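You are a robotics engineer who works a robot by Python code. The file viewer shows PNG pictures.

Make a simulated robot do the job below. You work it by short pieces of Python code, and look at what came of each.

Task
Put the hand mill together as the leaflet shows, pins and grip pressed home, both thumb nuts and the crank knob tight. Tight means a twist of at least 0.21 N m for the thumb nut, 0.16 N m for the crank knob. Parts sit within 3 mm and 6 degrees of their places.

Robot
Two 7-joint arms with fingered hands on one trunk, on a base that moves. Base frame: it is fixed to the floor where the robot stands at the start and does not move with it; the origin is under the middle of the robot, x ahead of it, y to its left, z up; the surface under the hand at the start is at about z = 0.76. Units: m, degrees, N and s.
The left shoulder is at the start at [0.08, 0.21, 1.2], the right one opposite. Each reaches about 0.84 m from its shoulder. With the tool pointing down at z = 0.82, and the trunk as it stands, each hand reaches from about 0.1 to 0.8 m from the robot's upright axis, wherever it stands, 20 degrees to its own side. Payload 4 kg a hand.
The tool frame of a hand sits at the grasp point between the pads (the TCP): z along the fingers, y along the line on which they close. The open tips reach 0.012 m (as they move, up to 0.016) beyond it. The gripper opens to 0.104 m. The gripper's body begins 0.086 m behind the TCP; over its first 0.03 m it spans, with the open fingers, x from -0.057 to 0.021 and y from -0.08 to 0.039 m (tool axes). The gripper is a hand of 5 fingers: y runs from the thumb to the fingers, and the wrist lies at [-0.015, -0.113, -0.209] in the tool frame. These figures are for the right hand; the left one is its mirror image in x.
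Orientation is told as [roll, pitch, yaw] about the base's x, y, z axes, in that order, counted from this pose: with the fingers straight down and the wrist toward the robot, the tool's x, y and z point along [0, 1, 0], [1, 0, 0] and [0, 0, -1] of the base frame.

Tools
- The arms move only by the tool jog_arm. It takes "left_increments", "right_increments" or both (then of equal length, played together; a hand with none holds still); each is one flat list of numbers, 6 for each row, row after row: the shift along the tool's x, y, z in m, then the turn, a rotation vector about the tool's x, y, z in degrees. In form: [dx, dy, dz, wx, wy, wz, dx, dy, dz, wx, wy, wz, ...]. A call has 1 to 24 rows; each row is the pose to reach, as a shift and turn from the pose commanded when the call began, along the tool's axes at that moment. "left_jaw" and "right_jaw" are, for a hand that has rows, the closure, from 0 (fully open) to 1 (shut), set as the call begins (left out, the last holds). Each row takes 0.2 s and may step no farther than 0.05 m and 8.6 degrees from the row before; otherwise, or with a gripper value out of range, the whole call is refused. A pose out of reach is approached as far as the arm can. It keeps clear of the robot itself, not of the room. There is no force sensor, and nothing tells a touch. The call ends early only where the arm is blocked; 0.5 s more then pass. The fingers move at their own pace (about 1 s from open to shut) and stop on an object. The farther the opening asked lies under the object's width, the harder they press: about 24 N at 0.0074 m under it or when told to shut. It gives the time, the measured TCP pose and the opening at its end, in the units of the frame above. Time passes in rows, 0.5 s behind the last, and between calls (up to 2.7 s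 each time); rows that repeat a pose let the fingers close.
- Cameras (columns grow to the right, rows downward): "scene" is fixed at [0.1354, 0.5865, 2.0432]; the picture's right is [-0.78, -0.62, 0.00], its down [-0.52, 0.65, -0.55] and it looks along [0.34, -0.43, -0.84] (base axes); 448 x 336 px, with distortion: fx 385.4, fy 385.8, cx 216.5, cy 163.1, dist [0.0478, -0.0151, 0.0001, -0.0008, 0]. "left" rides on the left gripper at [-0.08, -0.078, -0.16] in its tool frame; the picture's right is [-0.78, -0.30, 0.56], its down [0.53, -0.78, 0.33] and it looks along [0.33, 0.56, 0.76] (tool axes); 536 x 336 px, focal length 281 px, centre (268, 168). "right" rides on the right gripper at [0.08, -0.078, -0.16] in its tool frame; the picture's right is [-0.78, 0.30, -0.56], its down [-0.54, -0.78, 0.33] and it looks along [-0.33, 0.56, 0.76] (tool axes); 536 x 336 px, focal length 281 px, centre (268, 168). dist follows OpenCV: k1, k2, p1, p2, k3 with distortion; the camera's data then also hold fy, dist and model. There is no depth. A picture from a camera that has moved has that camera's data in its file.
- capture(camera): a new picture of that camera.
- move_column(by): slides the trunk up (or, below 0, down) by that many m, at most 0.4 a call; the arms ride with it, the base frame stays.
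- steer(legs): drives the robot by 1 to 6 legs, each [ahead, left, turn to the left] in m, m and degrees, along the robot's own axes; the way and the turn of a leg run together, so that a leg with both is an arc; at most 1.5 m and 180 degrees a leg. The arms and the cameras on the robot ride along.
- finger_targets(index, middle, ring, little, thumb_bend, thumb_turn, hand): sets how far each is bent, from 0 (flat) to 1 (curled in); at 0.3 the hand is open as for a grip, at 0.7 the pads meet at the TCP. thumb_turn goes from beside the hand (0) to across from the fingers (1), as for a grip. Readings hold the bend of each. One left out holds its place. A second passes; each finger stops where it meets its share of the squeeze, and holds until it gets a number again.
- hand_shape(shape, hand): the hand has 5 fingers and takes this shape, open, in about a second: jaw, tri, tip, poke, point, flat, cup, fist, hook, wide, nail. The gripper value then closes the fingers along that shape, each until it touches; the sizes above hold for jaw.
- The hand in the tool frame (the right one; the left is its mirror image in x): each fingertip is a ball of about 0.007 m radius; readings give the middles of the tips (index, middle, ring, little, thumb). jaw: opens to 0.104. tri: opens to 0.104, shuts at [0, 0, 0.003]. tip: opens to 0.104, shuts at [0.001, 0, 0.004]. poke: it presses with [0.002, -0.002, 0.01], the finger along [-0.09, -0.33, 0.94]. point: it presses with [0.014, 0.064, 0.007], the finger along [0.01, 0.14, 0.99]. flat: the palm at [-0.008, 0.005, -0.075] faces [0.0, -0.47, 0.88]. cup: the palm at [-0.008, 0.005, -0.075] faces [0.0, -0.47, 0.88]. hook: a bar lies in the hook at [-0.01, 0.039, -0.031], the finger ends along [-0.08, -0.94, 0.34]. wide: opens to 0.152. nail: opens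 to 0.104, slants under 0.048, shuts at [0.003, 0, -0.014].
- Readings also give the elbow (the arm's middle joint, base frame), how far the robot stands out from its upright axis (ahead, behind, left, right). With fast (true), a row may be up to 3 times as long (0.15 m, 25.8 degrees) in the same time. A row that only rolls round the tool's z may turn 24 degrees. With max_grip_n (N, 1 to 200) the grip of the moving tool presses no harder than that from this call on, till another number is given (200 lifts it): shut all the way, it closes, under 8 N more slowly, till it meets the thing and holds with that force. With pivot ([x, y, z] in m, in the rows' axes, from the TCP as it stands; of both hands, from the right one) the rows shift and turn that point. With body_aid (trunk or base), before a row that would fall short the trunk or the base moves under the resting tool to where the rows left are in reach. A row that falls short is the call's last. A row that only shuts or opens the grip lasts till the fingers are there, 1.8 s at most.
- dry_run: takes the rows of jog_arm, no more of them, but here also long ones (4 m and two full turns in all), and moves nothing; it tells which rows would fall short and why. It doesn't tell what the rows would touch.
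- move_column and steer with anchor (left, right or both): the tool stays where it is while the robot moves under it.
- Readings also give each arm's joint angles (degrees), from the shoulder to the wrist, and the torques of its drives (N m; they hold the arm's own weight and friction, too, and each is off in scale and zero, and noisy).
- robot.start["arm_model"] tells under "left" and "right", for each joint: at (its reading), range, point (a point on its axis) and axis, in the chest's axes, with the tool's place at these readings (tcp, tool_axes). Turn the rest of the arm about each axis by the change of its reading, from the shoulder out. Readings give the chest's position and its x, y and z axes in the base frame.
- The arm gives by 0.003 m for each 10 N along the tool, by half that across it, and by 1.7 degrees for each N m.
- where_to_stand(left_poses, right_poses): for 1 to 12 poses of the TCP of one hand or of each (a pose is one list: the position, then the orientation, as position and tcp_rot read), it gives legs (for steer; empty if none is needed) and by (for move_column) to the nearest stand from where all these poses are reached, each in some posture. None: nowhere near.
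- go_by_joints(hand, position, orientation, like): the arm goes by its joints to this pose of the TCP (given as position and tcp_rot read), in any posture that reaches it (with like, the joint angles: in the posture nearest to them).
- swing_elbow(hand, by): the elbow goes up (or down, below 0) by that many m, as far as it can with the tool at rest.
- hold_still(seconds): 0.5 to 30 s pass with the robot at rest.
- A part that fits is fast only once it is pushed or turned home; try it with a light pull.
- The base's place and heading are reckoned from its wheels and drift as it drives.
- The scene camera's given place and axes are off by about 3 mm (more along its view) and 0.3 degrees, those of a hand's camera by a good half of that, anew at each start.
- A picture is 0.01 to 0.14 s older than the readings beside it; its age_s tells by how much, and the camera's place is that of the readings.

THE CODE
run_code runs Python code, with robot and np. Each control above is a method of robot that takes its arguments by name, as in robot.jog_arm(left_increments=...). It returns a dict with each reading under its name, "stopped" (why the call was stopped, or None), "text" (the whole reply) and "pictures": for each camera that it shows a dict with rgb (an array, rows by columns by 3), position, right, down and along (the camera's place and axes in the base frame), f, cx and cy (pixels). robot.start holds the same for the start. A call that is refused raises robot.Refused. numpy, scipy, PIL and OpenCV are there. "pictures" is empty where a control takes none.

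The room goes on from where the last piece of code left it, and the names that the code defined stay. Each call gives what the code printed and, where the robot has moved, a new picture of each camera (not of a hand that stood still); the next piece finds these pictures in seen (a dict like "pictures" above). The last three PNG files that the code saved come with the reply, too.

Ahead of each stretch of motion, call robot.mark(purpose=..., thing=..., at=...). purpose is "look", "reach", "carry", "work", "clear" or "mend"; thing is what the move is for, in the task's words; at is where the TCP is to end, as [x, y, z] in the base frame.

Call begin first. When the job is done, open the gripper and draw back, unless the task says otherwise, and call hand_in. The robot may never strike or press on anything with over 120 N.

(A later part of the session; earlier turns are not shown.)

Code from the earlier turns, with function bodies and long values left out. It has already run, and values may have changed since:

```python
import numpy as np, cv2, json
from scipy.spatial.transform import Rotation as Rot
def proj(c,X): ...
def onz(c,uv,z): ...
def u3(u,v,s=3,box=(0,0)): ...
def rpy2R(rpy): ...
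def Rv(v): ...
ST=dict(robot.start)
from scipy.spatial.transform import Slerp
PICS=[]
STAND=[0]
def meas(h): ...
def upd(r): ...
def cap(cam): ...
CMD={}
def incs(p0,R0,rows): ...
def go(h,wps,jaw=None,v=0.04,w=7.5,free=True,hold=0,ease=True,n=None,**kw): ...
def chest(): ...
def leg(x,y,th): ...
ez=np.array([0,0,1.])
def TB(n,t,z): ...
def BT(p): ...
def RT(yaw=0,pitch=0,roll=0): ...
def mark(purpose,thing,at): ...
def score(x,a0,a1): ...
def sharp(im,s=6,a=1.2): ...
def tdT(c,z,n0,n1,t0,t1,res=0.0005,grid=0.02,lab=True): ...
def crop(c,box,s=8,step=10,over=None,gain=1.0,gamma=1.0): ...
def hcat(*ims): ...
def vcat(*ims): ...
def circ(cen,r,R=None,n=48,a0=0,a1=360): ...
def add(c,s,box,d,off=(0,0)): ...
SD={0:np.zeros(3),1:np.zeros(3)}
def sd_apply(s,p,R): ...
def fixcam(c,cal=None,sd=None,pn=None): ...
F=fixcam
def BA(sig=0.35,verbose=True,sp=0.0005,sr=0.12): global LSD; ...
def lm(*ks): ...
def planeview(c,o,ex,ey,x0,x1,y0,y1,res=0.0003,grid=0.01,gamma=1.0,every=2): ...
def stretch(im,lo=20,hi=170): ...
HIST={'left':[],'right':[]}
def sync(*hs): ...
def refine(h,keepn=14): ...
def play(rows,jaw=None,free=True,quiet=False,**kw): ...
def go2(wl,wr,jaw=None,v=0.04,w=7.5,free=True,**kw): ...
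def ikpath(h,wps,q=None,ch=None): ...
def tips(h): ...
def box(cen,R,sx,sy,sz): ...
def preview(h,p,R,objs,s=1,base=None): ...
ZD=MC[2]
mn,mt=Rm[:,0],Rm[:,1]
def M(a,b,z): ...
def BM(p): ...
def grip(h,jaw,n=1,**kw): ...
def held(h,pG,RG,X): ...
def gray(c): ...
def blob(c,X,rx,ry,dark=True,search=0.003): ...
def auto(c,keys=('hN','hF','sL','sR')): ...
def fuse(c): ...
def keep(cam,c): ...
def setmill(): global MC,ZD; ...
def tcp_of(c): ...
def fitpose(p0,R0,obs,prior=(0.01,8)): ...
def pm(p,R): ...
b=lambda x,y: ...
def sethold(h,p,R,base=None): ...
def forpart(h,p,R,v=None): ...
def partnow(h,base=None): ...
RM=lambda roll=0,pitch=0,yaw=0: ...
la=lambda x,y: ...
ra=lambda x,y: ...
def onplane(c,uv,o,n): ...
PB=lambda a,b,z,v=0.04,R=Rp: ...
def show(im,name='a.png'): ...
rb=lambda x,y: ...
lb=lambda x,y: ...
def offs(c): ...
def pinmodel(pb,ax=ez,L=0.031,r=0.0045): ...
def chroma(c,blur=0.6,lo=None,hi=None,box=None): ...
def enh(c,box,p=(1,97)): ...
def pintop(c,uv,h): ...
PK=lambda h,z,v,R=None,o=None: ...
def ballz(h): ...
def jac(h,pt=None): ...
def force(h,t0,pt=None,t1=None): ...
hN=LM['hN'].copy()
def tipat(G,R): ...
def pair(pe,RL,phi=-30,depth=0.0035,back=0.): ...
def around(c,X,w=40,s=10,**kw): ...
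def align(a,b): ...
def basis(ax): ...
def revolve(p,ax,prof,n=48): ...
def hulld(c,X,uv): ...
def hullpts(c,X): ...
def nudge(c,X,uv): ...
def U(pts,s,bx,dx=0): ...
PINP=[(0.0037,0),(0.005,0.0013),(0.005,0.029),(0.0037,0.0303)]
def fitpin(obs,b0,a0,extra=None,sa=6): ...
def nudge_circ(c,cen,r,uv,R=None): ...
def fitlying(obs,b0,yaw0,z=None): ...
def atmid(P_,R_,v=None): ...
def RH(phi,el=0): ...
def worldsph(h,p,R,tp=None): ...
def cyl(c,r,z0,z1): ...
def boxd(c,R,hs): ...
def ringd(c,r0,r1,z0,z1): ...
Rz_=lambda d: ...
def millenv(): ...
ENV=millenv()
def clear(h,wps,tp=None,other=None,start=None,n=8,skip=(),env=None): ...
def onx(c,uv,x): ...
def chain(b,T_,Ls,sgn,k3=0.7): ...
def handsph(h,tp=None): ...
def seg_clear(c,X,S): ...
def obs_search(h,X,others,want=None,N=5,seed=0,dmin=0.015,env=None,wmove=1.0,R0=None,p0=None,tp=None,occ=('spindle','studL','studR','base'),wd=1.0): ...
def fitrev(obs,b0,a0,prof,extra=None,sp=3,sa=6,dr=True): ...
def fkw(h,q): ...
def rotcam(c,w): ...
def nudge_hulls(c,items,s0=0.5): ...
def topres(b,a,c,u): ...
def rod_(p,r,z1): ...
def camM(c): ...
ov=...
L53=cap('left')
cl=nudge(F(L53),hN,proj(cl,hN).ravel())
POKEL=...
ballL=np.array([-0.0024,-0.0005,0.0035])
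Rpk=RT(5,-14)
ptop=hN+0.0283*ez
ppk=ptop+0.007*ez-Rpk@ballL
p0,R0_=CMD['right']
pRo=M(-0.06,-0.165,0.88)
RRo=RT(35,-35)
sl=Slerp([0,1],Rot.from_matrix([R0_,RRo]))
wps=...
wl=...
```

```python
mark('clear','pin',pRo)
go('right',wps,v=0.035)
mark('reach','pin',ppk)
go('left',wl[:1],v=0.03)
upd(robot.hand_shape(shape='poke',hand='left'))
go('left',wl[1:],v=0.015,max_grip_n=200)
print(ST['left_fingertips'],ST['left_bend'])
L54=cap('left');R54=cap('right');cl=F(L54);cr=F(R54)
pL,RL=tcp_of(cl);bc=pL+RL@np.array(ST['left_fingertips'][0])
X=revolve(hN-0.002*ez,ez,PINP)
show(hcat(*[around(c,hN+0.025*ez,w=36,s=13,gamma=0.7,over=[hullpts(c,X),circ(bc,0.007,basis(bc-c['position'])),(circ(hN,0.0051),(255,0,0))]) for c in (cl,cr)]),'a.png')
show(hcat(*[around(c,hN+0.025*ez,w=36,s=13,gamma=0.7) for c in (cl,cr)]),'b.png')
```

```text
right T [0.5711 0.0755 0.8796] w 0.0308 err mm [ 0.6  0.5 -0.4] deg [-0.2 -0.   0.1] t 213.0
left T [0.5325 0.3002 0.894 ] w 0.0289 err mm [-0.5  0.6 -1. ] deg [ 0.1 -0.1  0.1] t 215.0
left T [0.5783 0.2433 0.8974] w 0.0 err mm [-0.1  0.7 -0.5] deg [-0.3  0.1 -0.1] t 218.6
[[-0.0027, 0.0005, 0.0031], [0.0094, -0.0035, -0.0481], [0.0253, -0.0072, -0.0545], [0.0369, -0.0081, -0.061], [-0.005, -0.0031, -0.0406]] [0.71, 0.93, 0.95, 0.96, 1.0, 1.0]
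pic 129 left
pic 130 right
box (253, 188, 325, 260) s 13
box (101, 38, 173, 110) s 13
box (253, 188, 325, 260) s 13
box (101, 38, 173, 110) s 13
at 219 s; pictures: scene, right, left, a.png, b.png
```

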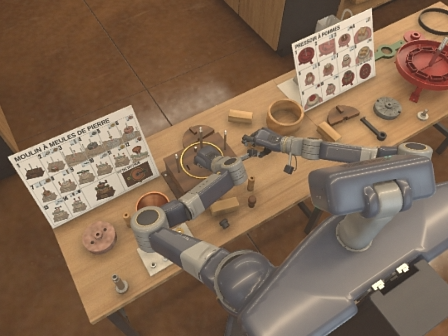

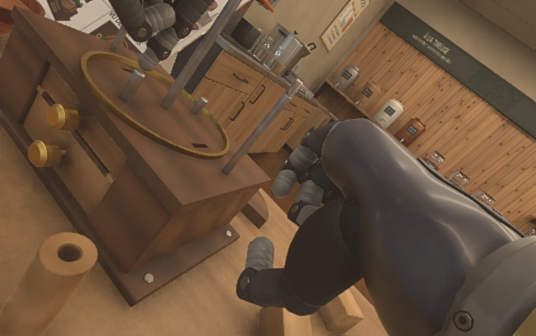

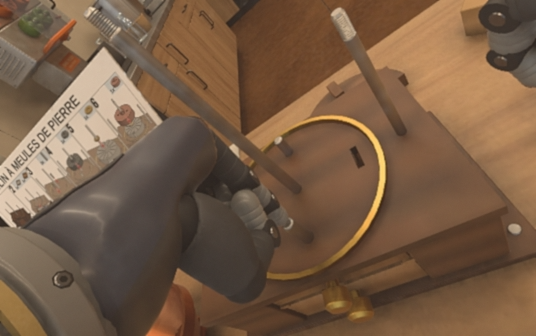

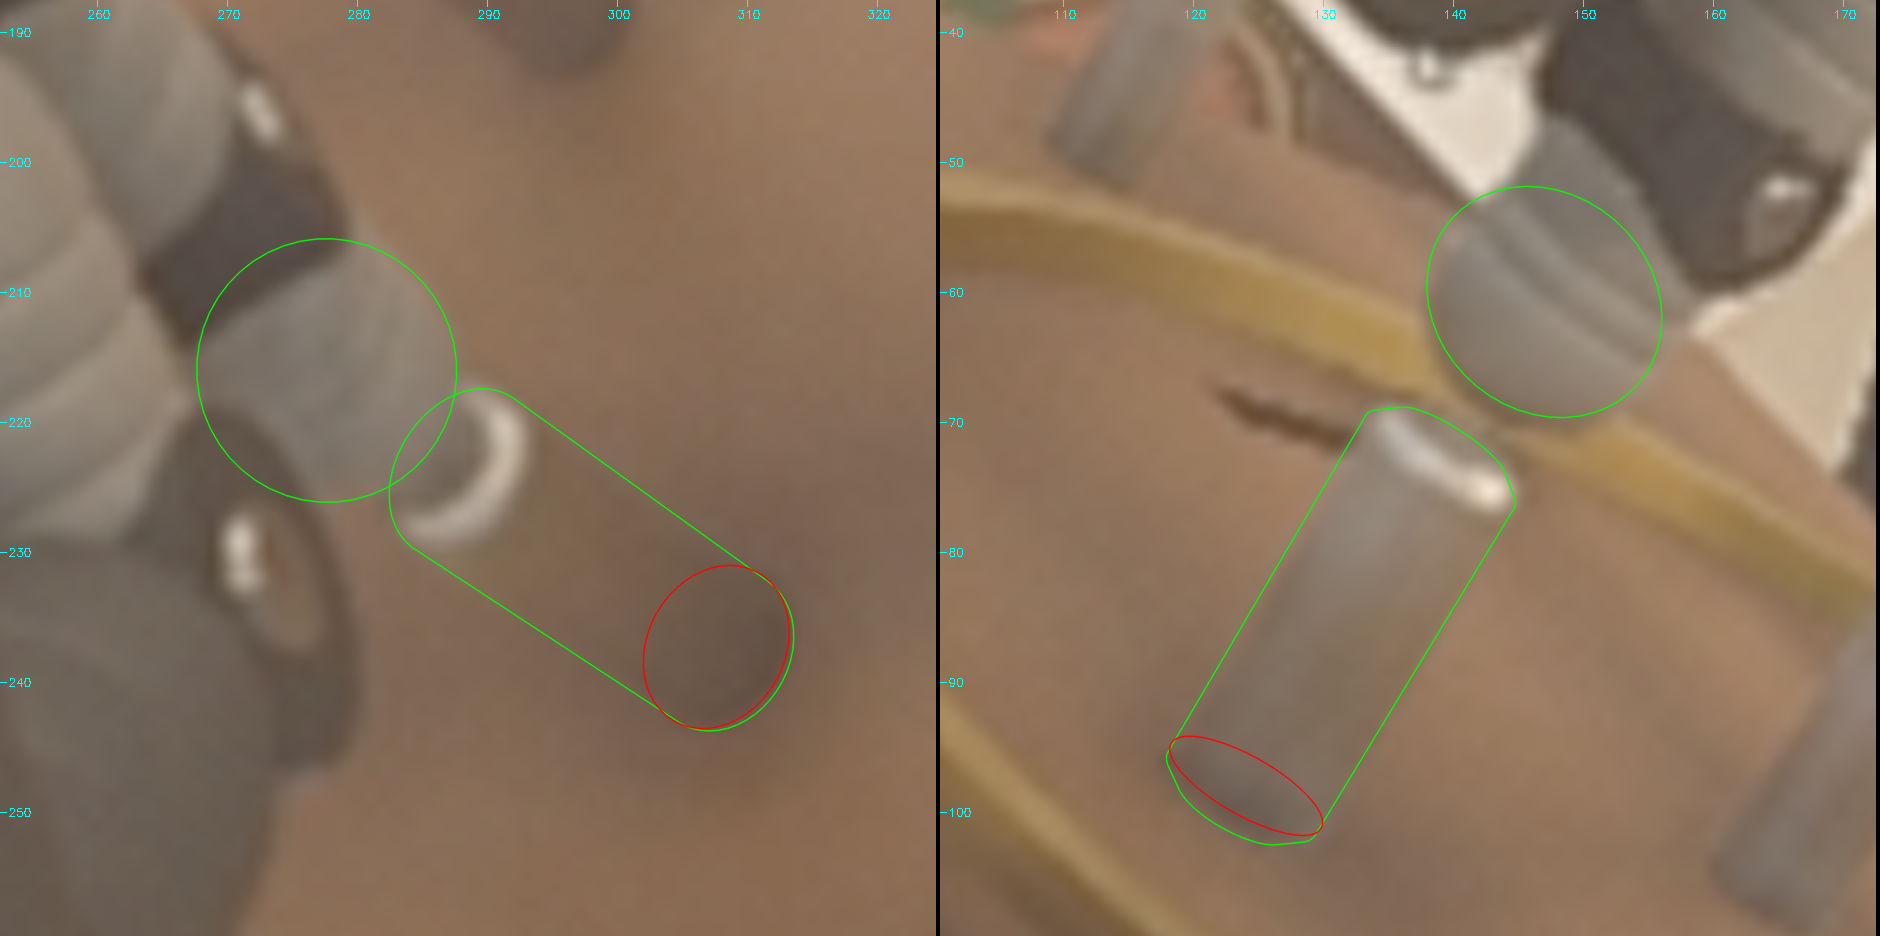

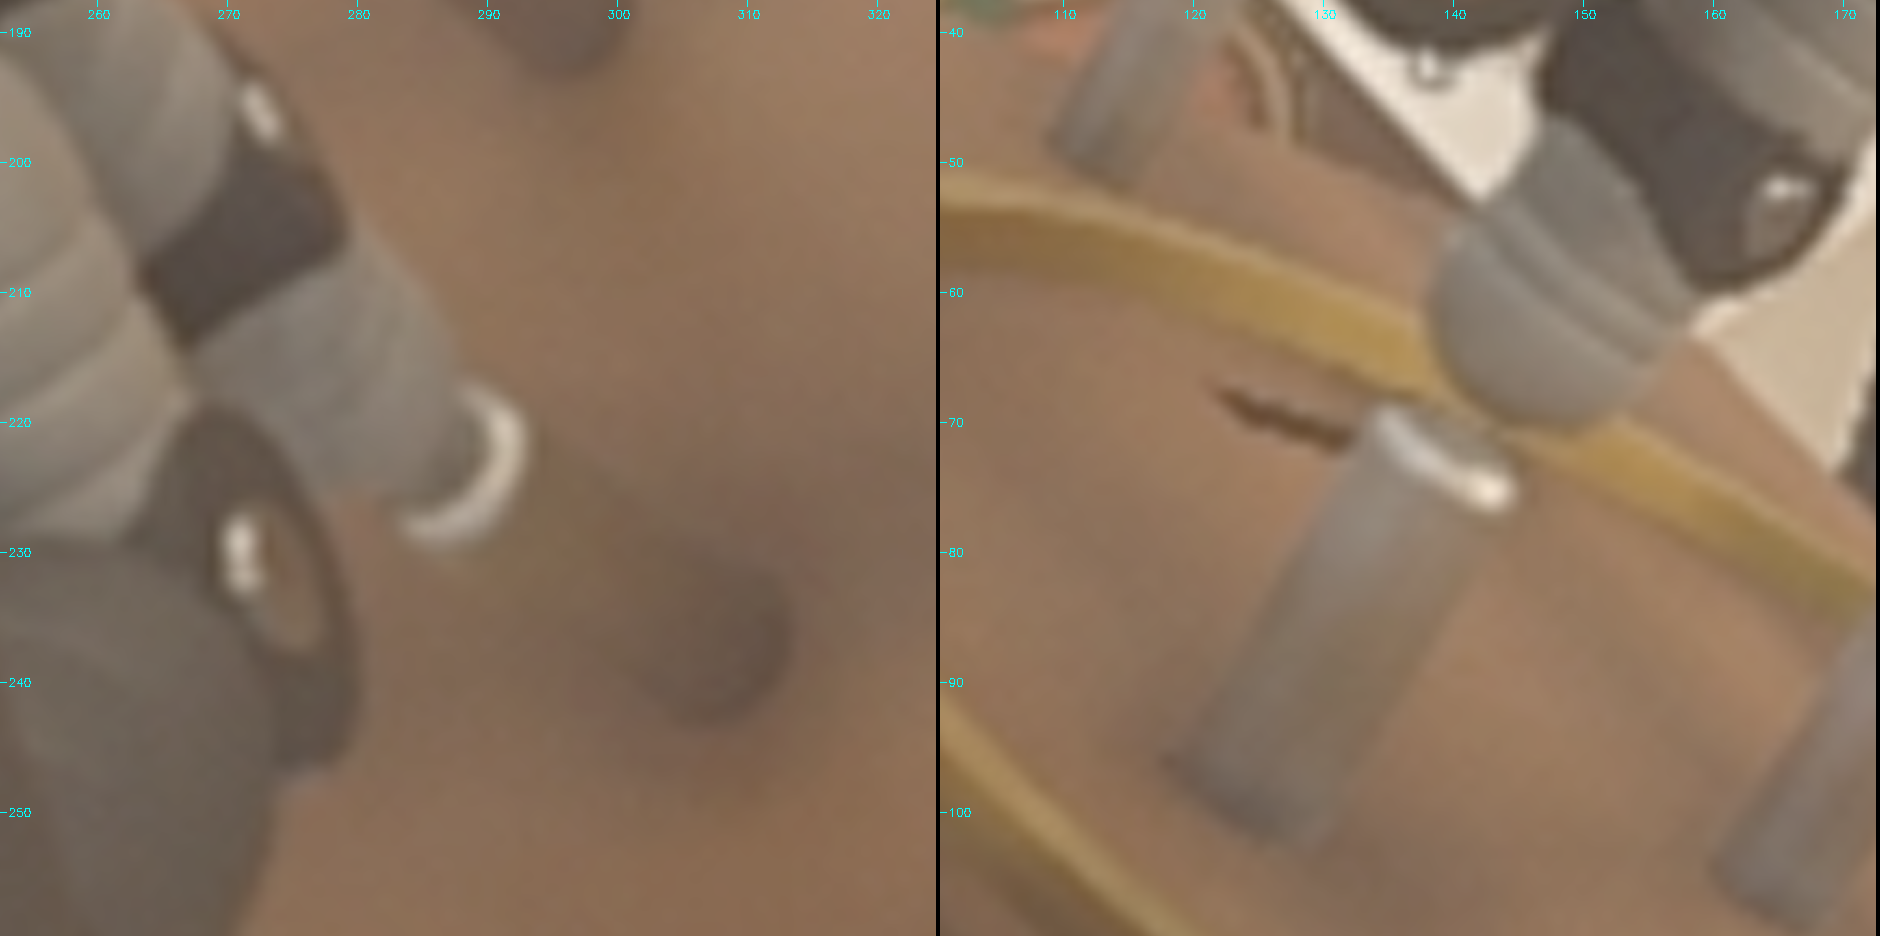

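```python
print((BT(bc-hN)*1000).round(1))
p0,R0_=CMD['left'];d_=hN-bc;d_[2]=0
T0=np.array(ST['left_joint torques']);zc=p0[2]-(bc[2]-(hN[2]+0.0283+0.0073))
pP=np.r_[(p0+0.7*d_)[:2],zc]
mark('work','pin',pP-0.008*ez)
go('left',[(pP,R0_,0.003),(pP-0.009*ez,R0_,0.002)],v=0.002,free=False)
print(ST['left_fingertips'][0],force('left',T0))
def pinview():
    global cl,cr
    cl=F(cap('left'));cr=F(cap('right'))
    ov=[(circ(hN+(0.0303-d_)*ez,0.0045),c_) for d_,c_ in ((0.002,(255,0,0)),(0.005,(0,255,0)),(0.008,(0,128,255)))]+[(circ(hN,0.0051),(255,0,0))]
    show(hcat(*[around(c,hN+0.02*ez,w=30,s=16,gamma=0.7,over=ov) for c in (cl,cr)]),'a.png')
pinview()
```

```text
[ 0.7  0.  39.7]
left T [0.5792 0.2432 0.8878] w 0.0 err mm [1.4 0.6 3. ] deg [-0.3 -0.4  0.1] t 220.3
[-0.0022, -0.0006, 0.0033] (array([-0.2, -0.2, -9.2]), array([ 0.3, -0.2,  0. ,  0.1, -0. ,  0. , -0.1]))
pic 131 left
pic 132 right
box (257, 194, 317, 254) s 16
box (105, 49, 165, 109) s 16
at 220 s; pictures: scene, left, a.png
```

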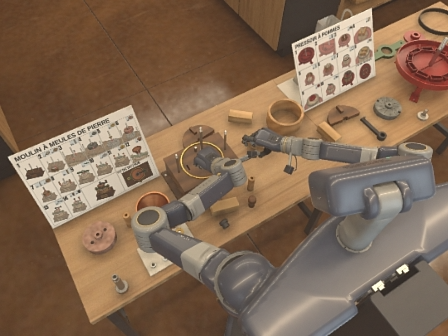

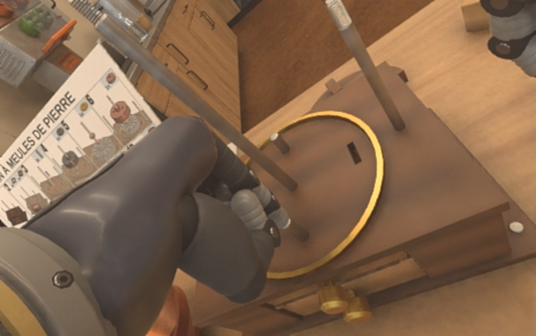

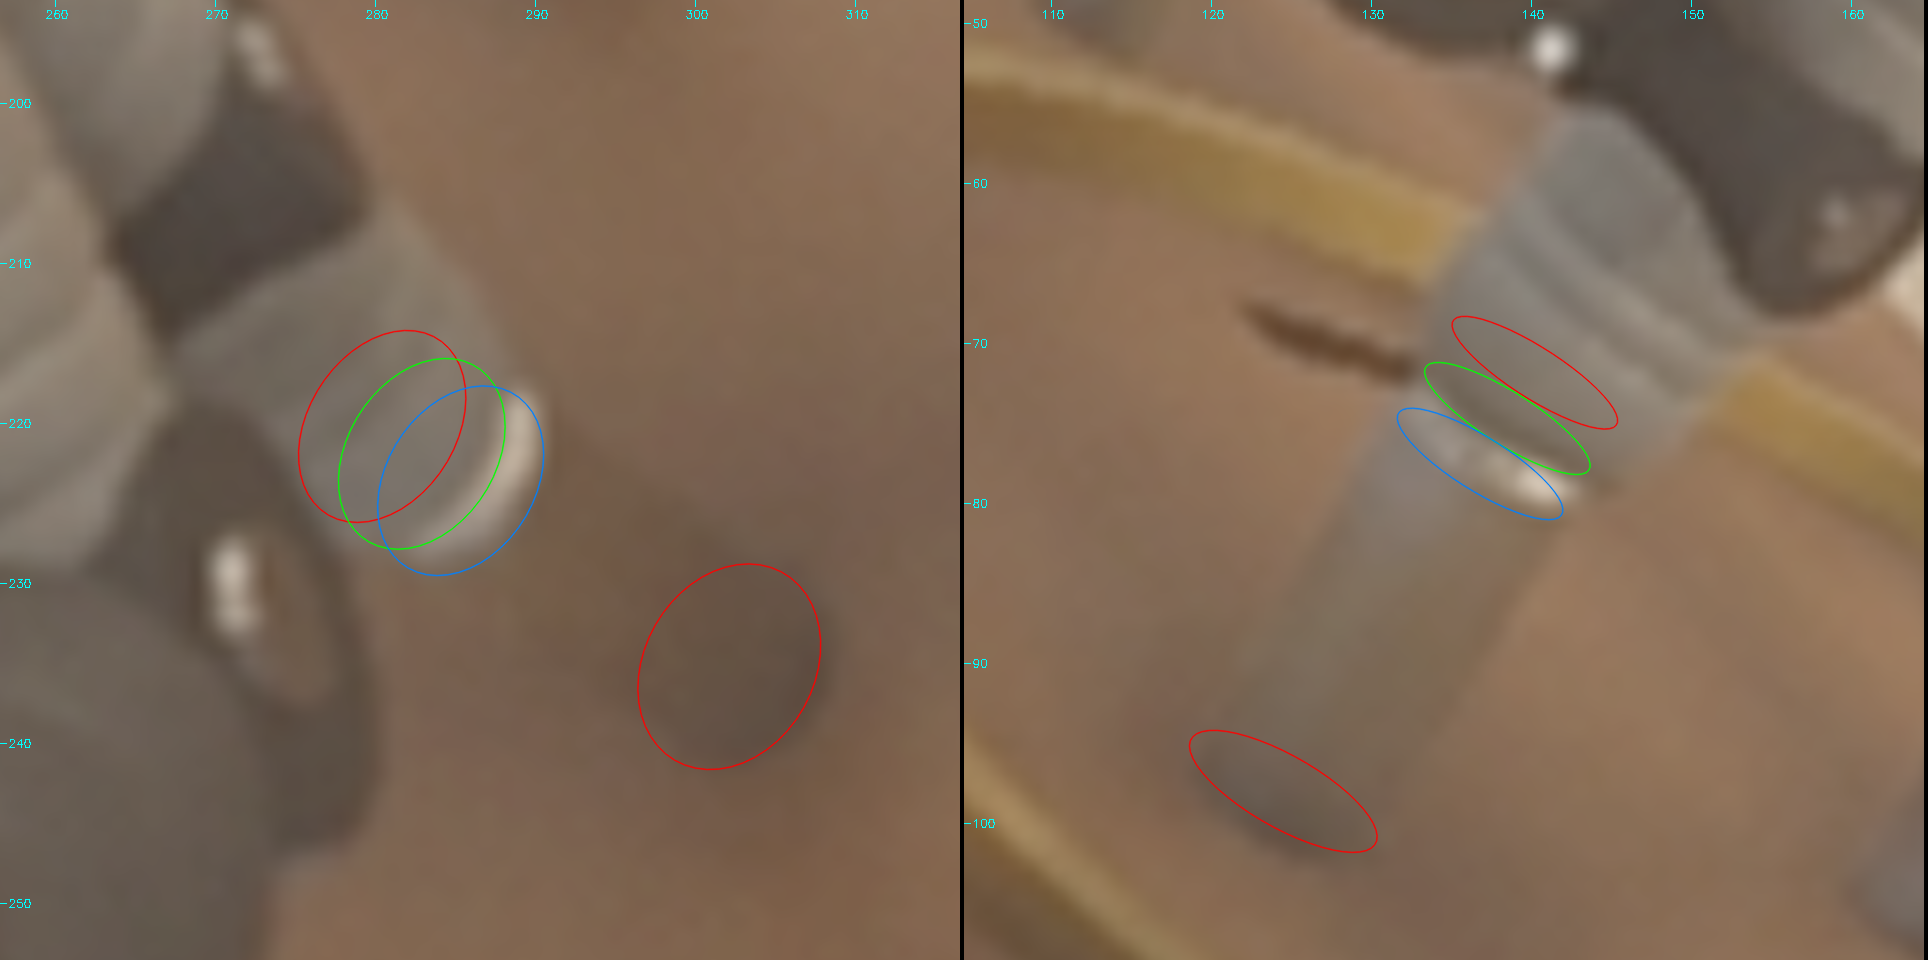

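```python
go('left',[(pP-0.022*ez-0.001*mn,R0_,0.003)],v=0.003,free=False,hold=1)
print(ST['left_fingertips'][0],force('left',T0))
pinview()
```

```text
left T [0.577  0.2435 0.8842] w 0.0 err mm [ 0.2  0.9 12.4] deg [-0.4 -1.   0.1] t 221.7
[-0.0018, 0.0008, 0.003] (array([ -2.1,   1. , -20.8]), array([ 1.1, -0.8, -0.3,  0.5, -0.1,  0. ,  0.1]))
pic 133 left
pic 134 right
box (252, 190, 312, 250) s 16
box (105, 50, 165, 110) s 16
at 222 s; pictures: scene, left, a.png
```

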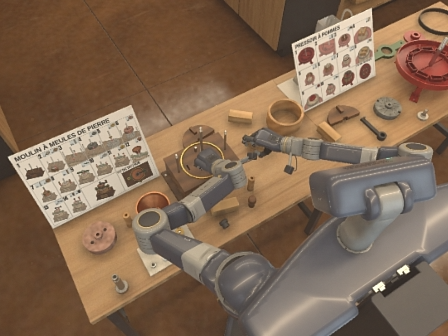

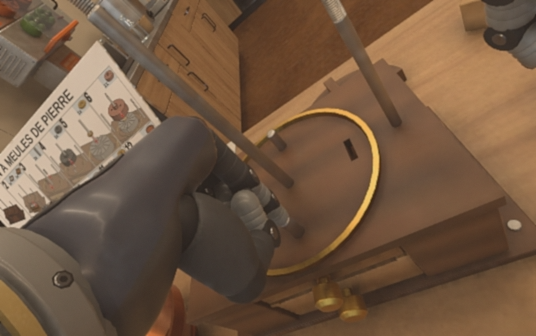

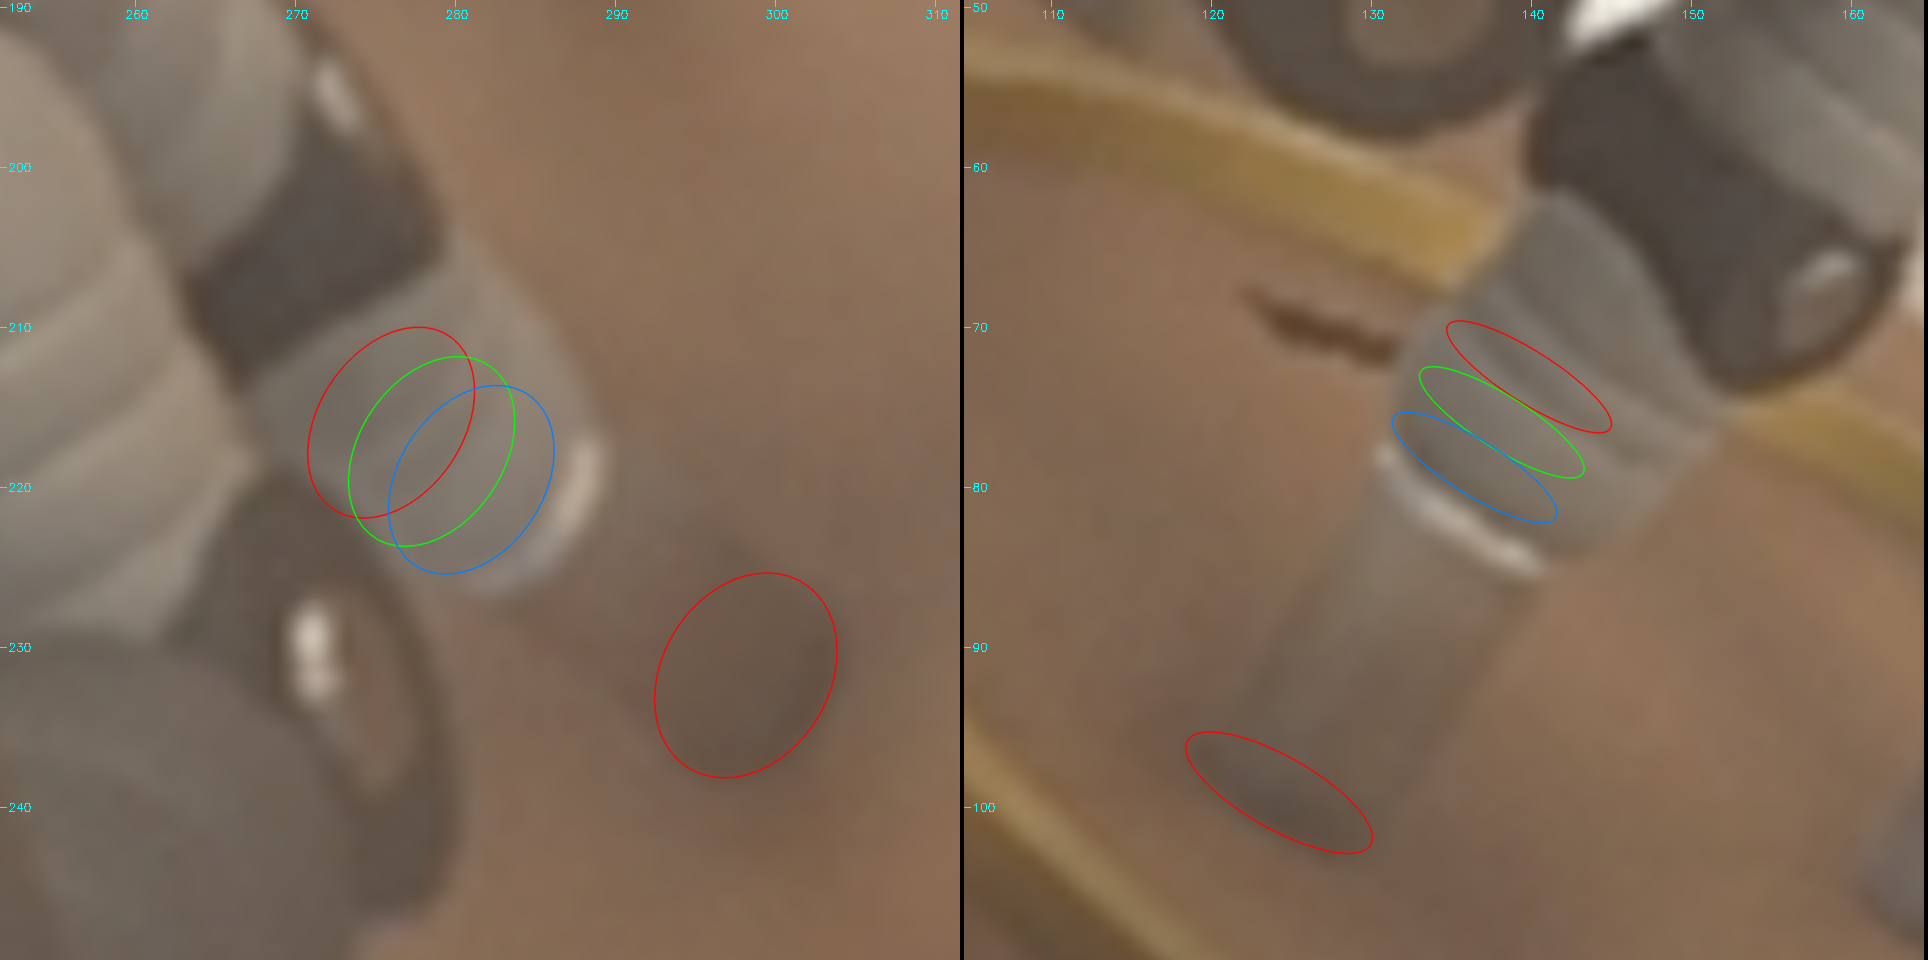

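```python
go('left',[(pP-0.030*ez-0.001*mn,R0_,0.004)],v=0.004,free=False)
print(ST['left_fingertips'][0],force('left',T0))
pinview()
```

```text
left T [0.5791 0.2412 0.8831] w 0.0 err mm [ 2.3 -1.4 19.3] deg [-0.3 -1.6  0.2] t 222.7
[-0.0026, -0.0002, 0.0023] (array([ -3.1,  -0.3, -32.1]), array([ 0.4, -0.1, -0.6,  0.4, -0.1,  0. ,  0. ]))
pic 135 left
pic 136 right
box (250, 192, 310, 252) s 16
box (105, 51, 165, 111) s 16
at 223 s; pictures: scene, a.png
```

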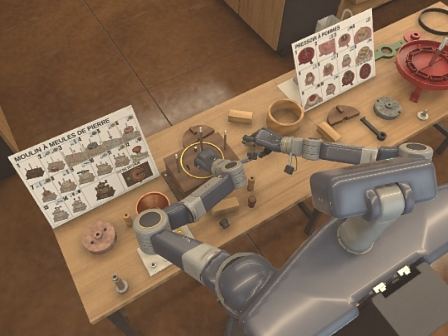

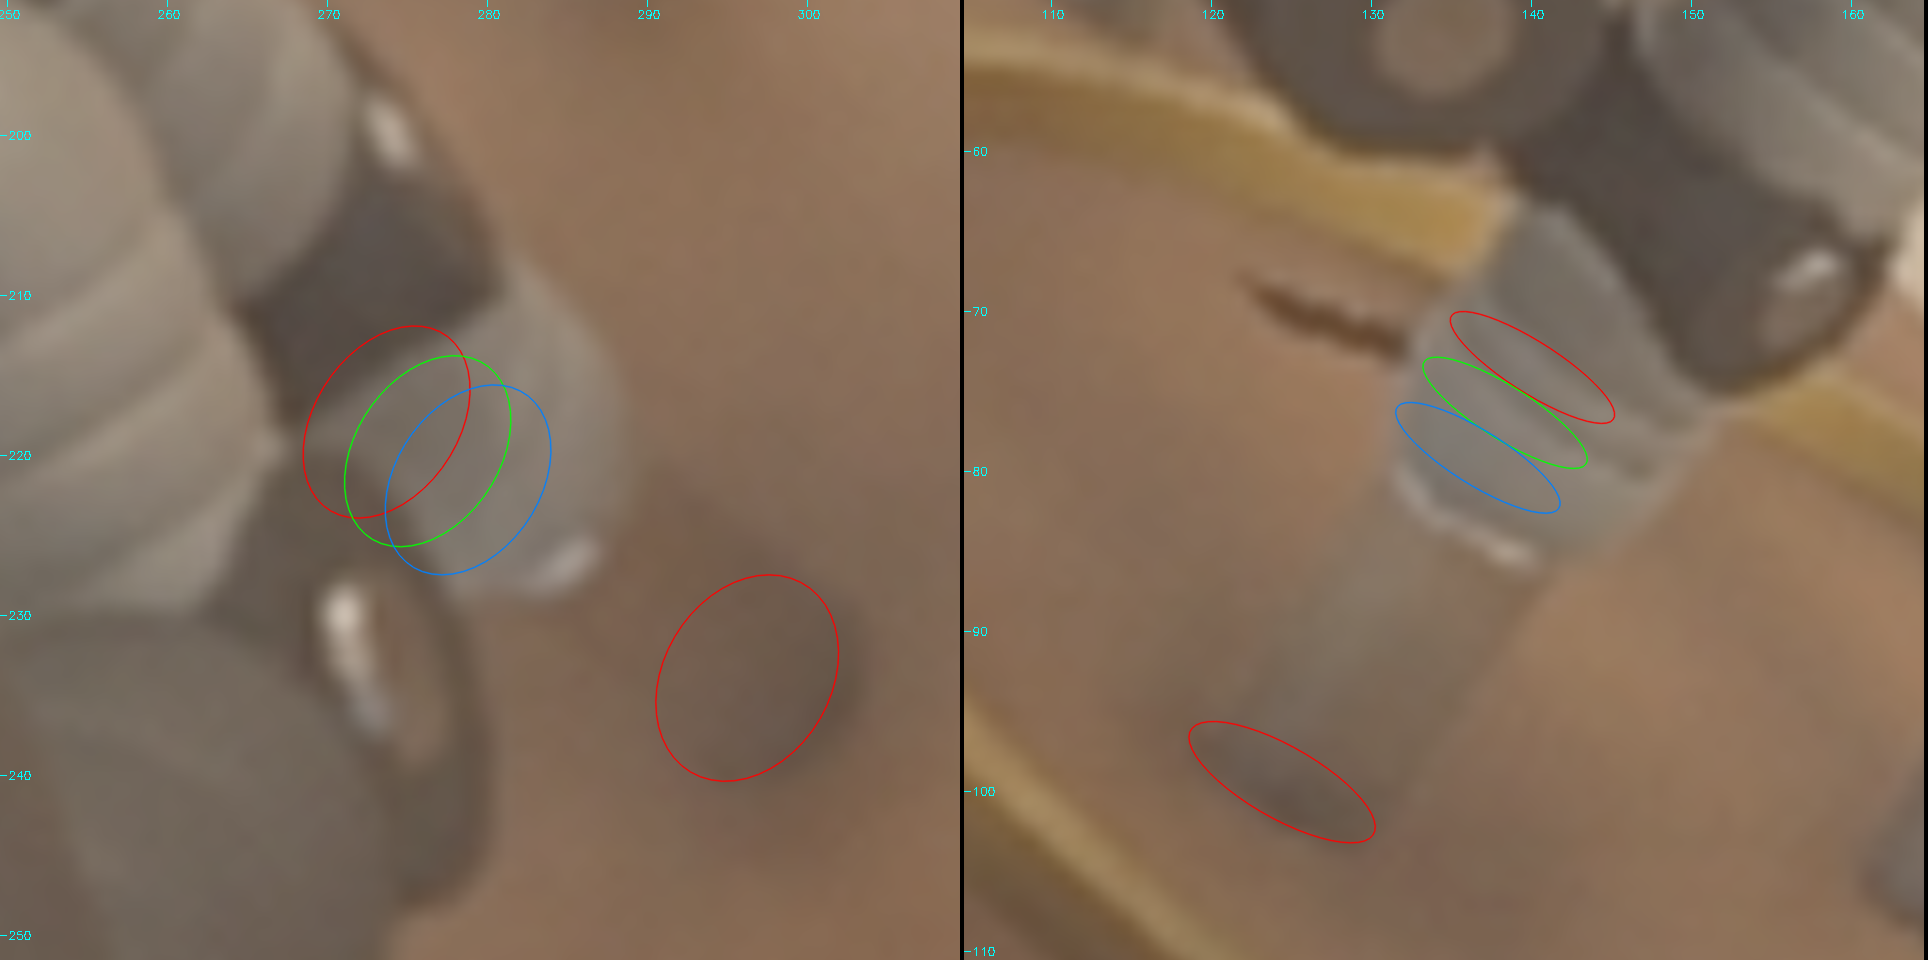

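```python
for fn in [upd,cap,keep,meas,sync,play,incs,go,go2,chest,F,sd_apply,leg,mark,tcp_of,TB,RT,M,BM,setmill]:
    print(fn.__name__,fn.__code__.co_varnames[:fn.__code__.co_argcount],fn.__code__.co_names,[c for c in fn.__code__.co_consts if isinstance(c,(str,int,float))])
print(SD,STAND,ST['stands out'],ST['robot x, y, heading'],ST['trunk travel left (down, up)'])
print({k:(v if not hasattr(v,'shape') or v.size<10 else v.shape) for k,v in PICS[136].items()})
cs=F(cap('scene'))
show(crop(cs,(255,20,448,160),s=10,step=10),'a.png')
show(tdT(cs,0.78,0.32,0.98,-1.05,0.05,res=0.0006),'b.png')
```

```text
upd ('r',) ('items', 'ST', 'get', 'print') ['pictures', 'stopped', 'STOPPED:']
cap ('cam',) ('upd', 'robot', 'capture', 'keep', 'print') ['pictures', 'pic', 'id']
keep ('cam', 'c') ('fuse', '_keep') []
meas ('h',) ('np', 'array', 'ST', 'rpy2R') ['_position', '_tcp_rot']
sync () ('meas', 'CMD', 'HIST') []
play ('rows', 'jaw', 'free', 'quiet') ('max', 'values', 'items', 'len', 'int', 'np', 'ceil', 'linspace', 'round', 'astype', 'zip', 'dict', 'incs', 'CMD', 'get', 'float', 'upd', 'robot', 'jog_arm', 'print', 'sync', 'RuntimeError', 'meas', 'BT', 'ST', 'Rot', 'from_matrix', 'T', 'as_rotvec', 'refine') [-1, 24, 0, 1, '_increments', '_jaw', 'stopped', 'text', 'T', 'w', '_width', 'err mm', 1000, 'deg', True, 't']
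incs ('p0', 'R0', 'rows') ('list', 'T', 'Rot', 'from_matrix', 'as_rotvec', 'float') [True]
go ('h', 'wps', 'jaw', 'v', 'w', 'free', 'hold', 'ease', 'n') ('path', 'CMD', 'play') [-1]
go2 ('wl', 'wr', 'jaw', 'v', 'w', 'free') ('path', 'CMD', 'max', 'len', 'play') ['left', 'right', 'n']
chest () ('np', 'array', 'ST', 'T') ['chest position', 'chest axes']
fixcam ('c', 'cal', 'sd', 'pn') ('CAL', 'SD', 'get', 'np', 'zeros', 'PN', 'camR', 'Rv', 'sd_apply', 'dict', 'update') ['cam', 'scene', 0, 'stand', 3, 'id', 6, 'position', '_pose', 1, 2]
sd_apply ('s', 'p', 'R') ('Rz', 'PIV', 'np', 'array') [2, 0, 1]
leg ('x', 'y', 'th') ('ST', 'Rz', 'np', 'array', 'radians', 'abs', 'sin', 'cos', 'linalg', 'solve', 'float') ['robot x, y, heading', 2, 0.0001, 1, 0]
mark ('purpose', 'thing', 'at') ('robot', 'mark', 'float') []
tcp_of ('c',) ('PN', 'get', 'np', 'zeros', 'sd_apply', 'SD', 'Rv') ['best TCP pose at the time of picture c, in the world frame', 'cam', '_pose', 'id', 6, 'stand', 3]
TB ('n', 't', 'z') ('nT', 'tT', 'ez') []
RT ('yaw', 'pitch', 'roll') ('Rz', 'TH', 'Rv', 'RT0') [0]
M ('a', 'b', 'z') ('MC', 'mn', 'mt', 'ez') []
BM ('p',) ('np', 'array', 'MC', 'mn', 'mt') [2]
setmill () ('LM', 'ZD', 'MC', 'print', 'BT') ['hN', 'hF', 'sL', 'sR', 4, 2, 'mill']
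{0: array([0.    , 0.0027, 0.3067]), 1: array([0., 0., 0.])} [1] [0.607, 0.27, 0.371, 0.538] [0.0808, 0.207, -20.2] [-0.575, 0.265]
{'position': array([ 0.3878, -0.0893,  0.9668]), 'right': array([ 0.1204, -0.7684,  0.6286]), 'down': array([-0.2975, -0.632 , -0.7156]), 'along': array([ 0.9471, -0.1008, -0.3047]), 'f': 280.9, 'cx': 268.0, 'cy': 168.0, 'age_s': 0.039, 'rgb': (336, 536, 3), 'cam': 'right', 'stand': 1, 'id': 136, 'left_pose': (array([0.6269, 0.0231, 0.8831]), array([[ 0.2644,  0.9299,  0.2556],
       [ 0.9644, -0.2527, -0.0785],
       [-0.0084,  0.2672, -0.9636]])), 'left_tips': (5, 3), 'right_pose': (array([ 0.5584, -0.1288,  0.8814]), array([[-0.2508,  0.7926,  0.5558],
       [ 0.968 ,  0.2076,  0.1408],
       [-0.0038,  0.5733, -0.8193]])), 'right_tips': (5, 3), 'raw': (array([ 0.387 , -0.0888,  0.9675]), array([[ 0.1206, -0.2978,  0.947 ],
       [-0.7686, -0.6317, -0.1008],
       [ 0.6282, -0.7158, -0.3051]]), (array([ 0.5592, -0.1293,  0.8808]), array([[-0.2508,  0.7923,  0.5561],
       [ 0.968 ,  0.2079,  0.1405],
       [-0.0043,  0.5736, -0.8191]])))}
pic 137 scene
at 223 s; pictures: a.png, b.png
```

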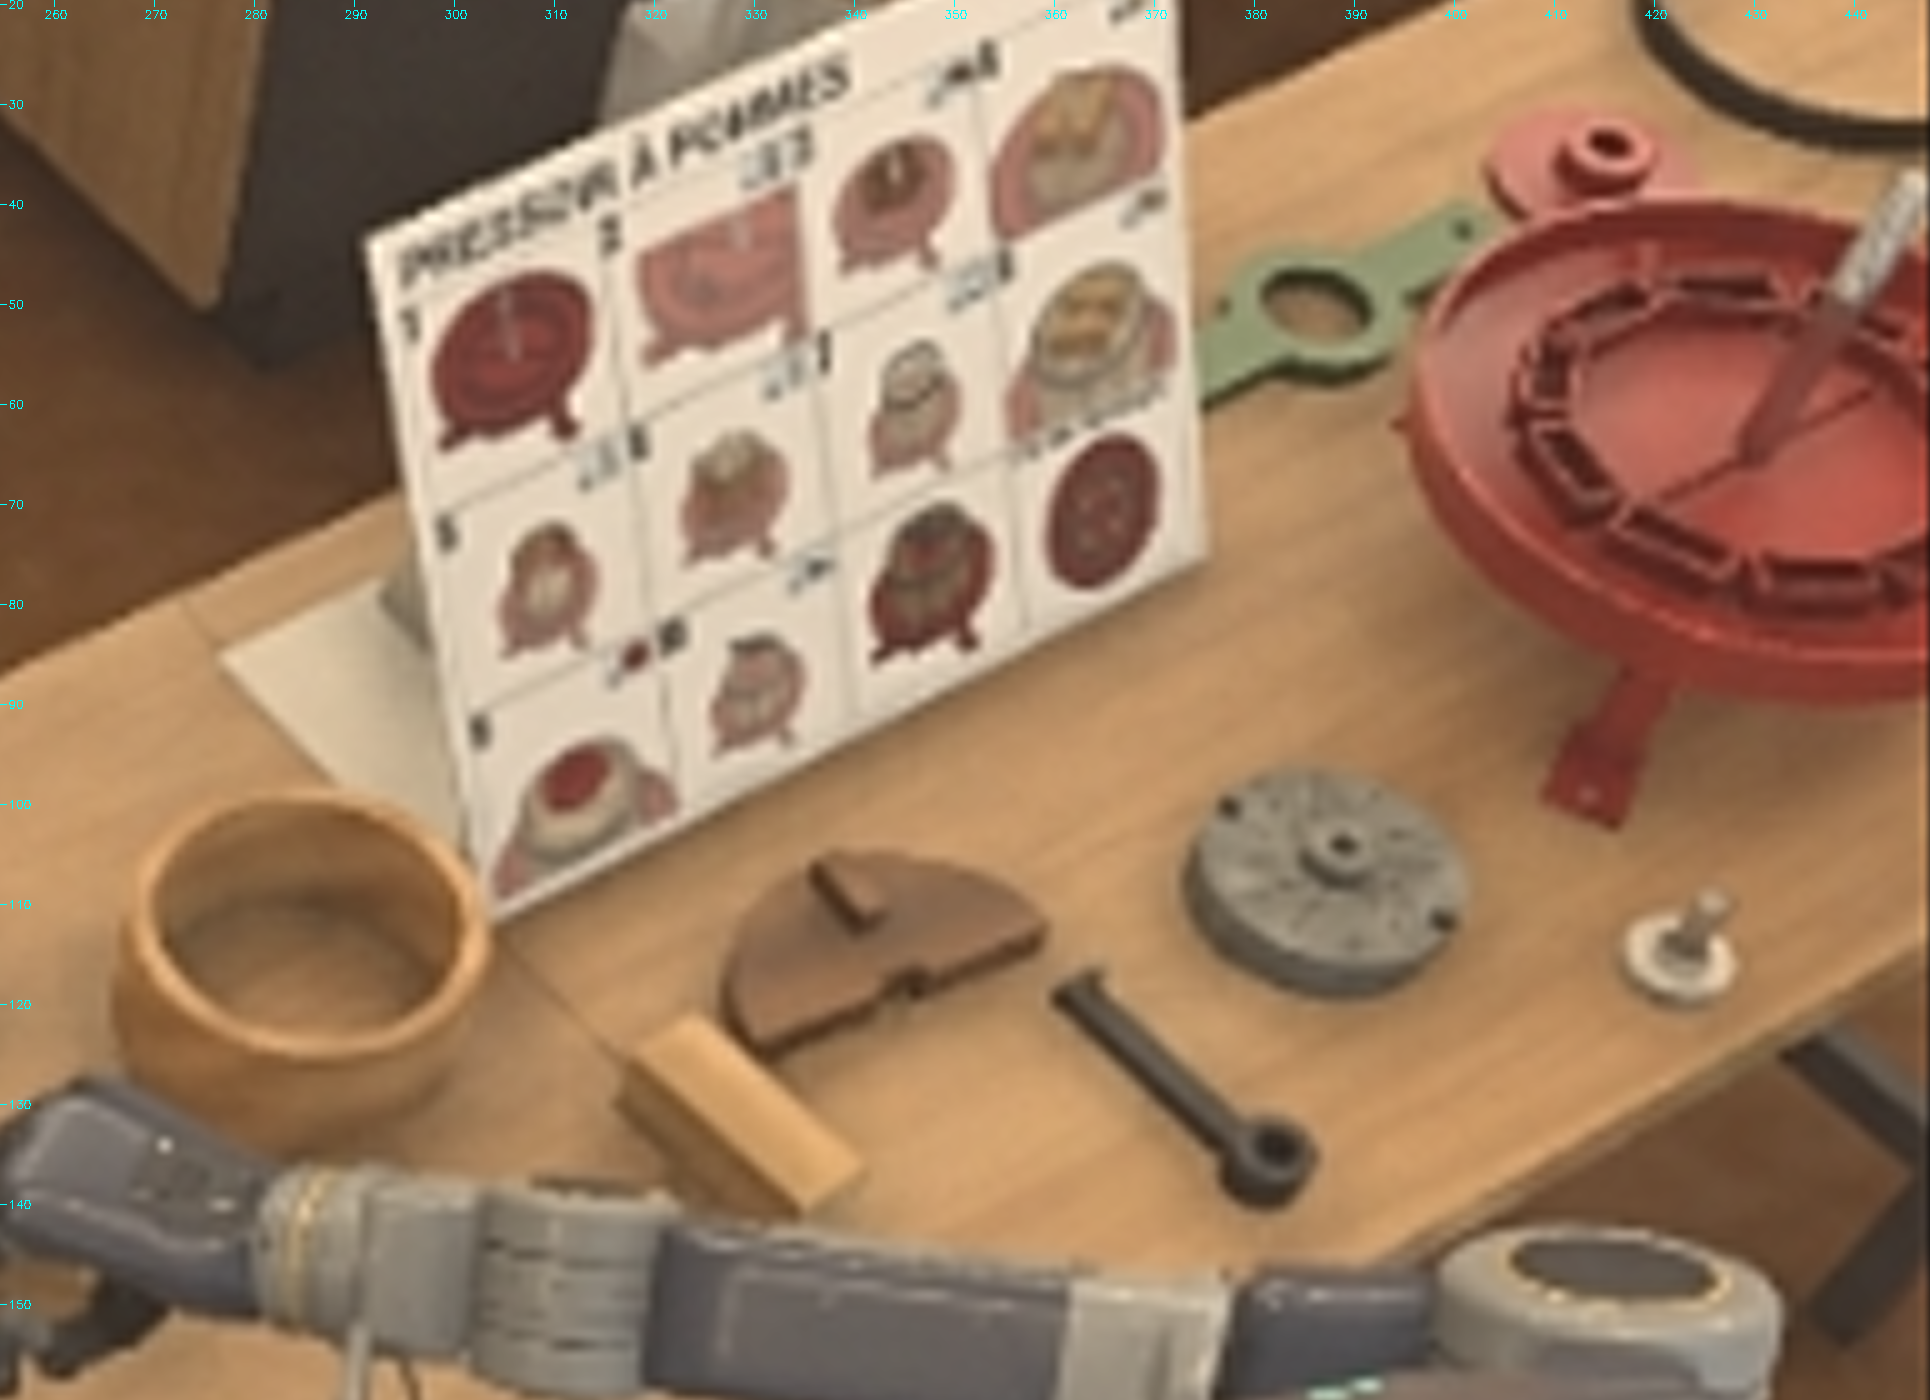

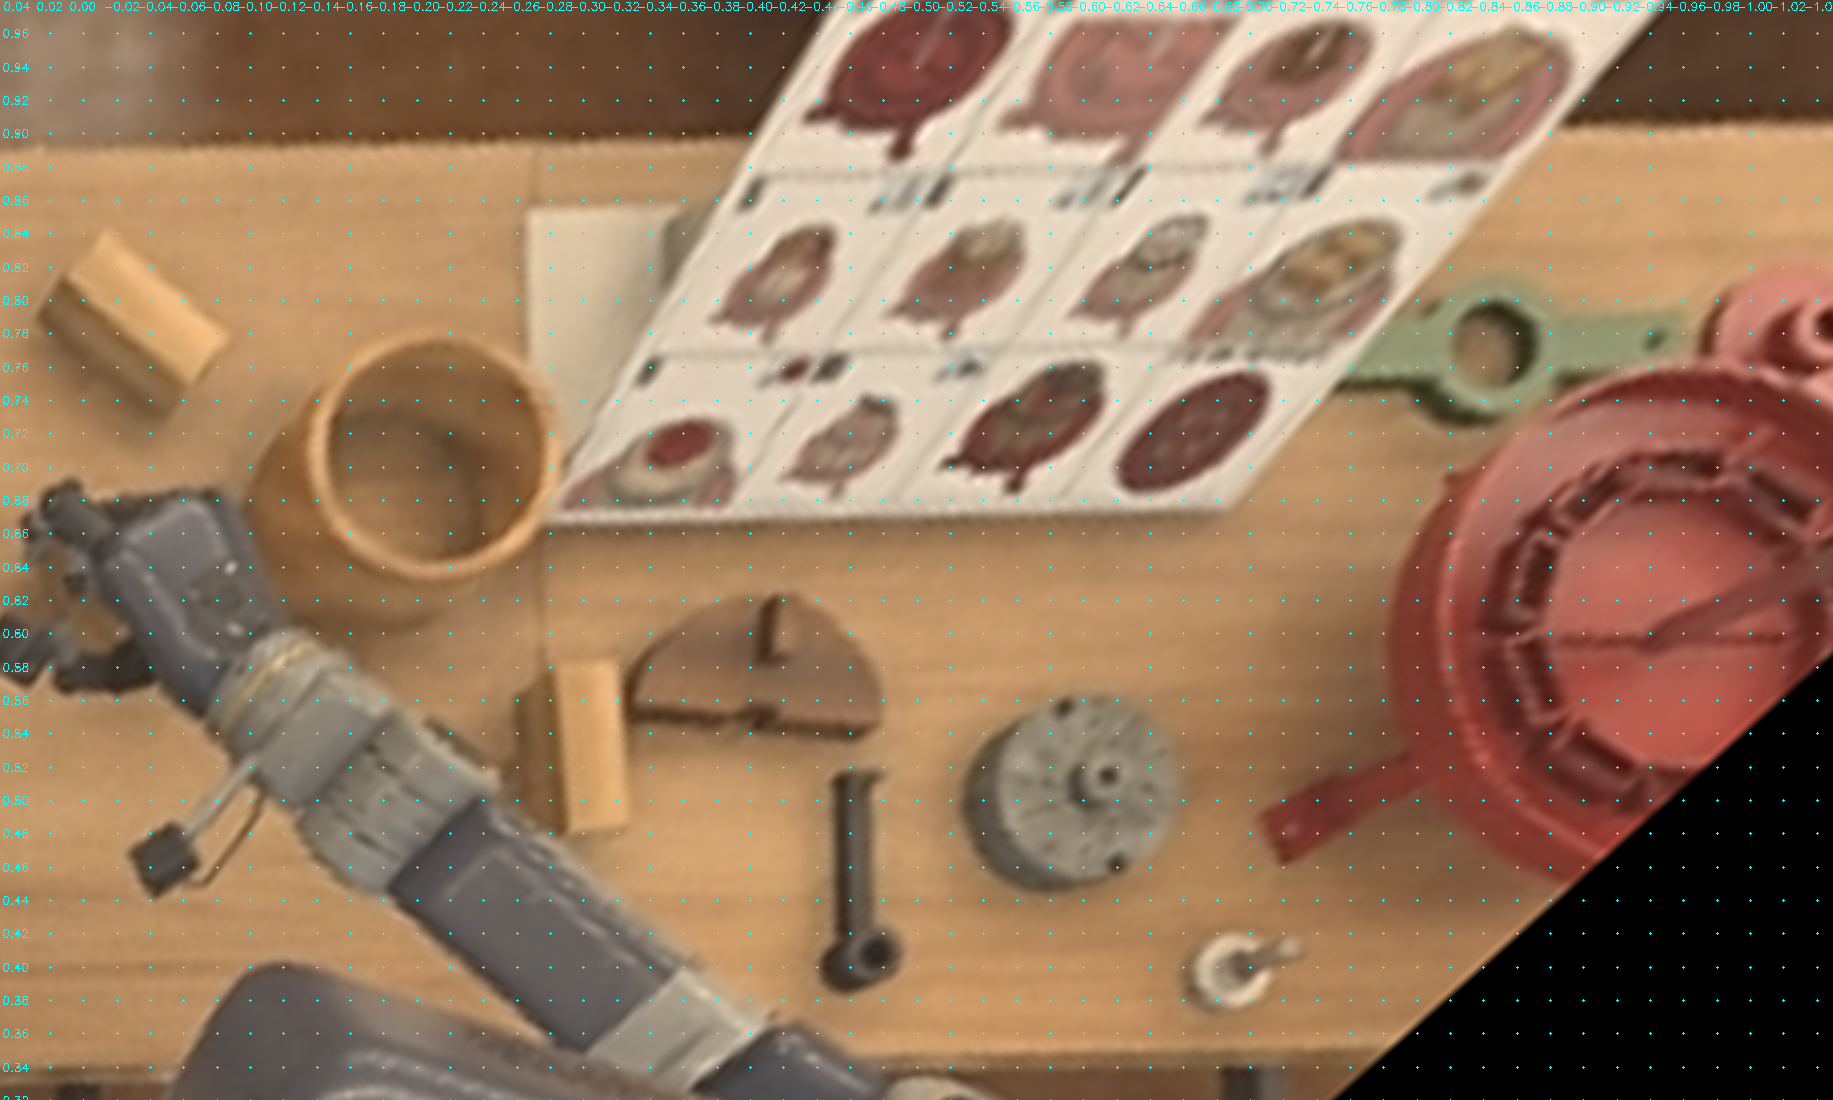

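```python
CORR=[np.eye(3),np.zeros(3)]
_upd0=upd
def xform(r,A_,b_):
    dth=np.degrees(np.arctan2(A_[1,0],A_[0,0]))
    for k in list(r):
        if k.endswith('_position') or k.endswith('_elbow') or k=='chest position': r[k]=(A_@np.array(r[k],float)+b_).tolist()
        elif k.endswith('_tcp_rot'): r[k]=[r[k][0],r[k][1],r[k][2]+dth]
        elif k=='chest axes': r[k]=(np.array(r[k])@A_.T).tolist()
        elif k=='robot x, y, heading': r[k]=list((A_@np.array([r[k][0],r[k][1],0])+b_)[:2])+[r[k][2]+dth]
def upd(r):
    A_,b_=CORR
    if not r.get('_done'):
        xform(r,A_,b_);r['_done']=True
        for k,c in (r.get('pictures') or {}).items():
            if k!='scene':
                c['position']=A_@np.array(c['position'],float)+b_
                for d in ('right','down','along'): c[d]=A_@np.array(c[d],float)
    return _upd0(r)
def recorr(dx,dy,dth,piv):
    """the world is off by this much from what the wheels say: fold it in"""
    A_=Rz_(dth);b_=np.array([dx,dy,0])+piv-A_@piv
    CORR[0],CORR[1]=A_@CORR[0],A_@CORR[1]+b_
    xform(ST,A_,b_)
    for h in CMD: CMD[h]=(A_@CMD[h][0]+b_,A_@CMD[h][1])
    for h in ('left','right'): HIST[h]=[] if isinstance(HIST.get(h),list) else HIST.get(h)
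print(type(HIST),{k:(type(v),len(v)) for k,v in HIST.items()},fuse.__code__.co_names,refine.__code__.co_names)
print(rpy2R([10,20,35])-Rz_(5)@rpy2R([10,20,30]))
def RL_(h,yaw,lean,pitch=0):
    """hand leaning toward its little finger"""
    R=RT(yaw,pitch);c_=[R@Rot.from_euler('y',s*lean,degrees=True).as_matrix() for s in (1,-1)]
    sg=1 if h=='right' else -1
    return max(c_,key=lambda Q:sg*Q[2,0]) if lean>=0 else min(c_,key=lambda Q:sg*Q[2,0])
cs=F(PICS[137]);b_=(255,20)
for k_,uv,z in [('hole1',(1230,806),0.783),('hole2',(1441,921),0.783),('hub',(1343,846),0.795)]: print(k_,BT(onz(cs,u3(*uv,10,b_),z)).round(4))
show(hcat(crop(cs,(368,90,408,126),s=24,step=5)),'a.png')
print([ (c['id'],c['cam']) for c in PICS if c['cam']!='scene' and (lambda uv,d:0<uv[0]<536 and 0<uv[1]<336 and d>0)(proj(F(c),TB(0.508,-0.6,0.78)).ravel(),(TB(0.508,-0.6,0.78)-c['position'])@c['along'])])
```

```text
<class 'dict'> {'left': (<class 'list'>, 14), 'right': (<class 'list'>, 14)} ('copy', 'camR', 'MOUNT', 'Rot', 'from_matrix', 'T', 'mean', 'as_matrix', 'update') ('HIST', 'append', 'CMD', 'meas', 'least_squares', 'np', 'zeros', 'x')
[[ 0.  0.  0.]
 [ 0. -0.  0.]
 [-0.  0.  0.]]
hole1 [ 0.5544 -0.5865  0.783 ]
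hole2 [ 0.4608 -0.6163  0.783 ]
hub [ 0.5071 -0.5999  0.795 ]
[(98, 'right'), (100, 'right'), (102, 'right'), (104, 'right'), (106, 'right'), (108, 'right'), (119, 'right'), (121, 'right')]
at 223 s; pictures: a.png
```

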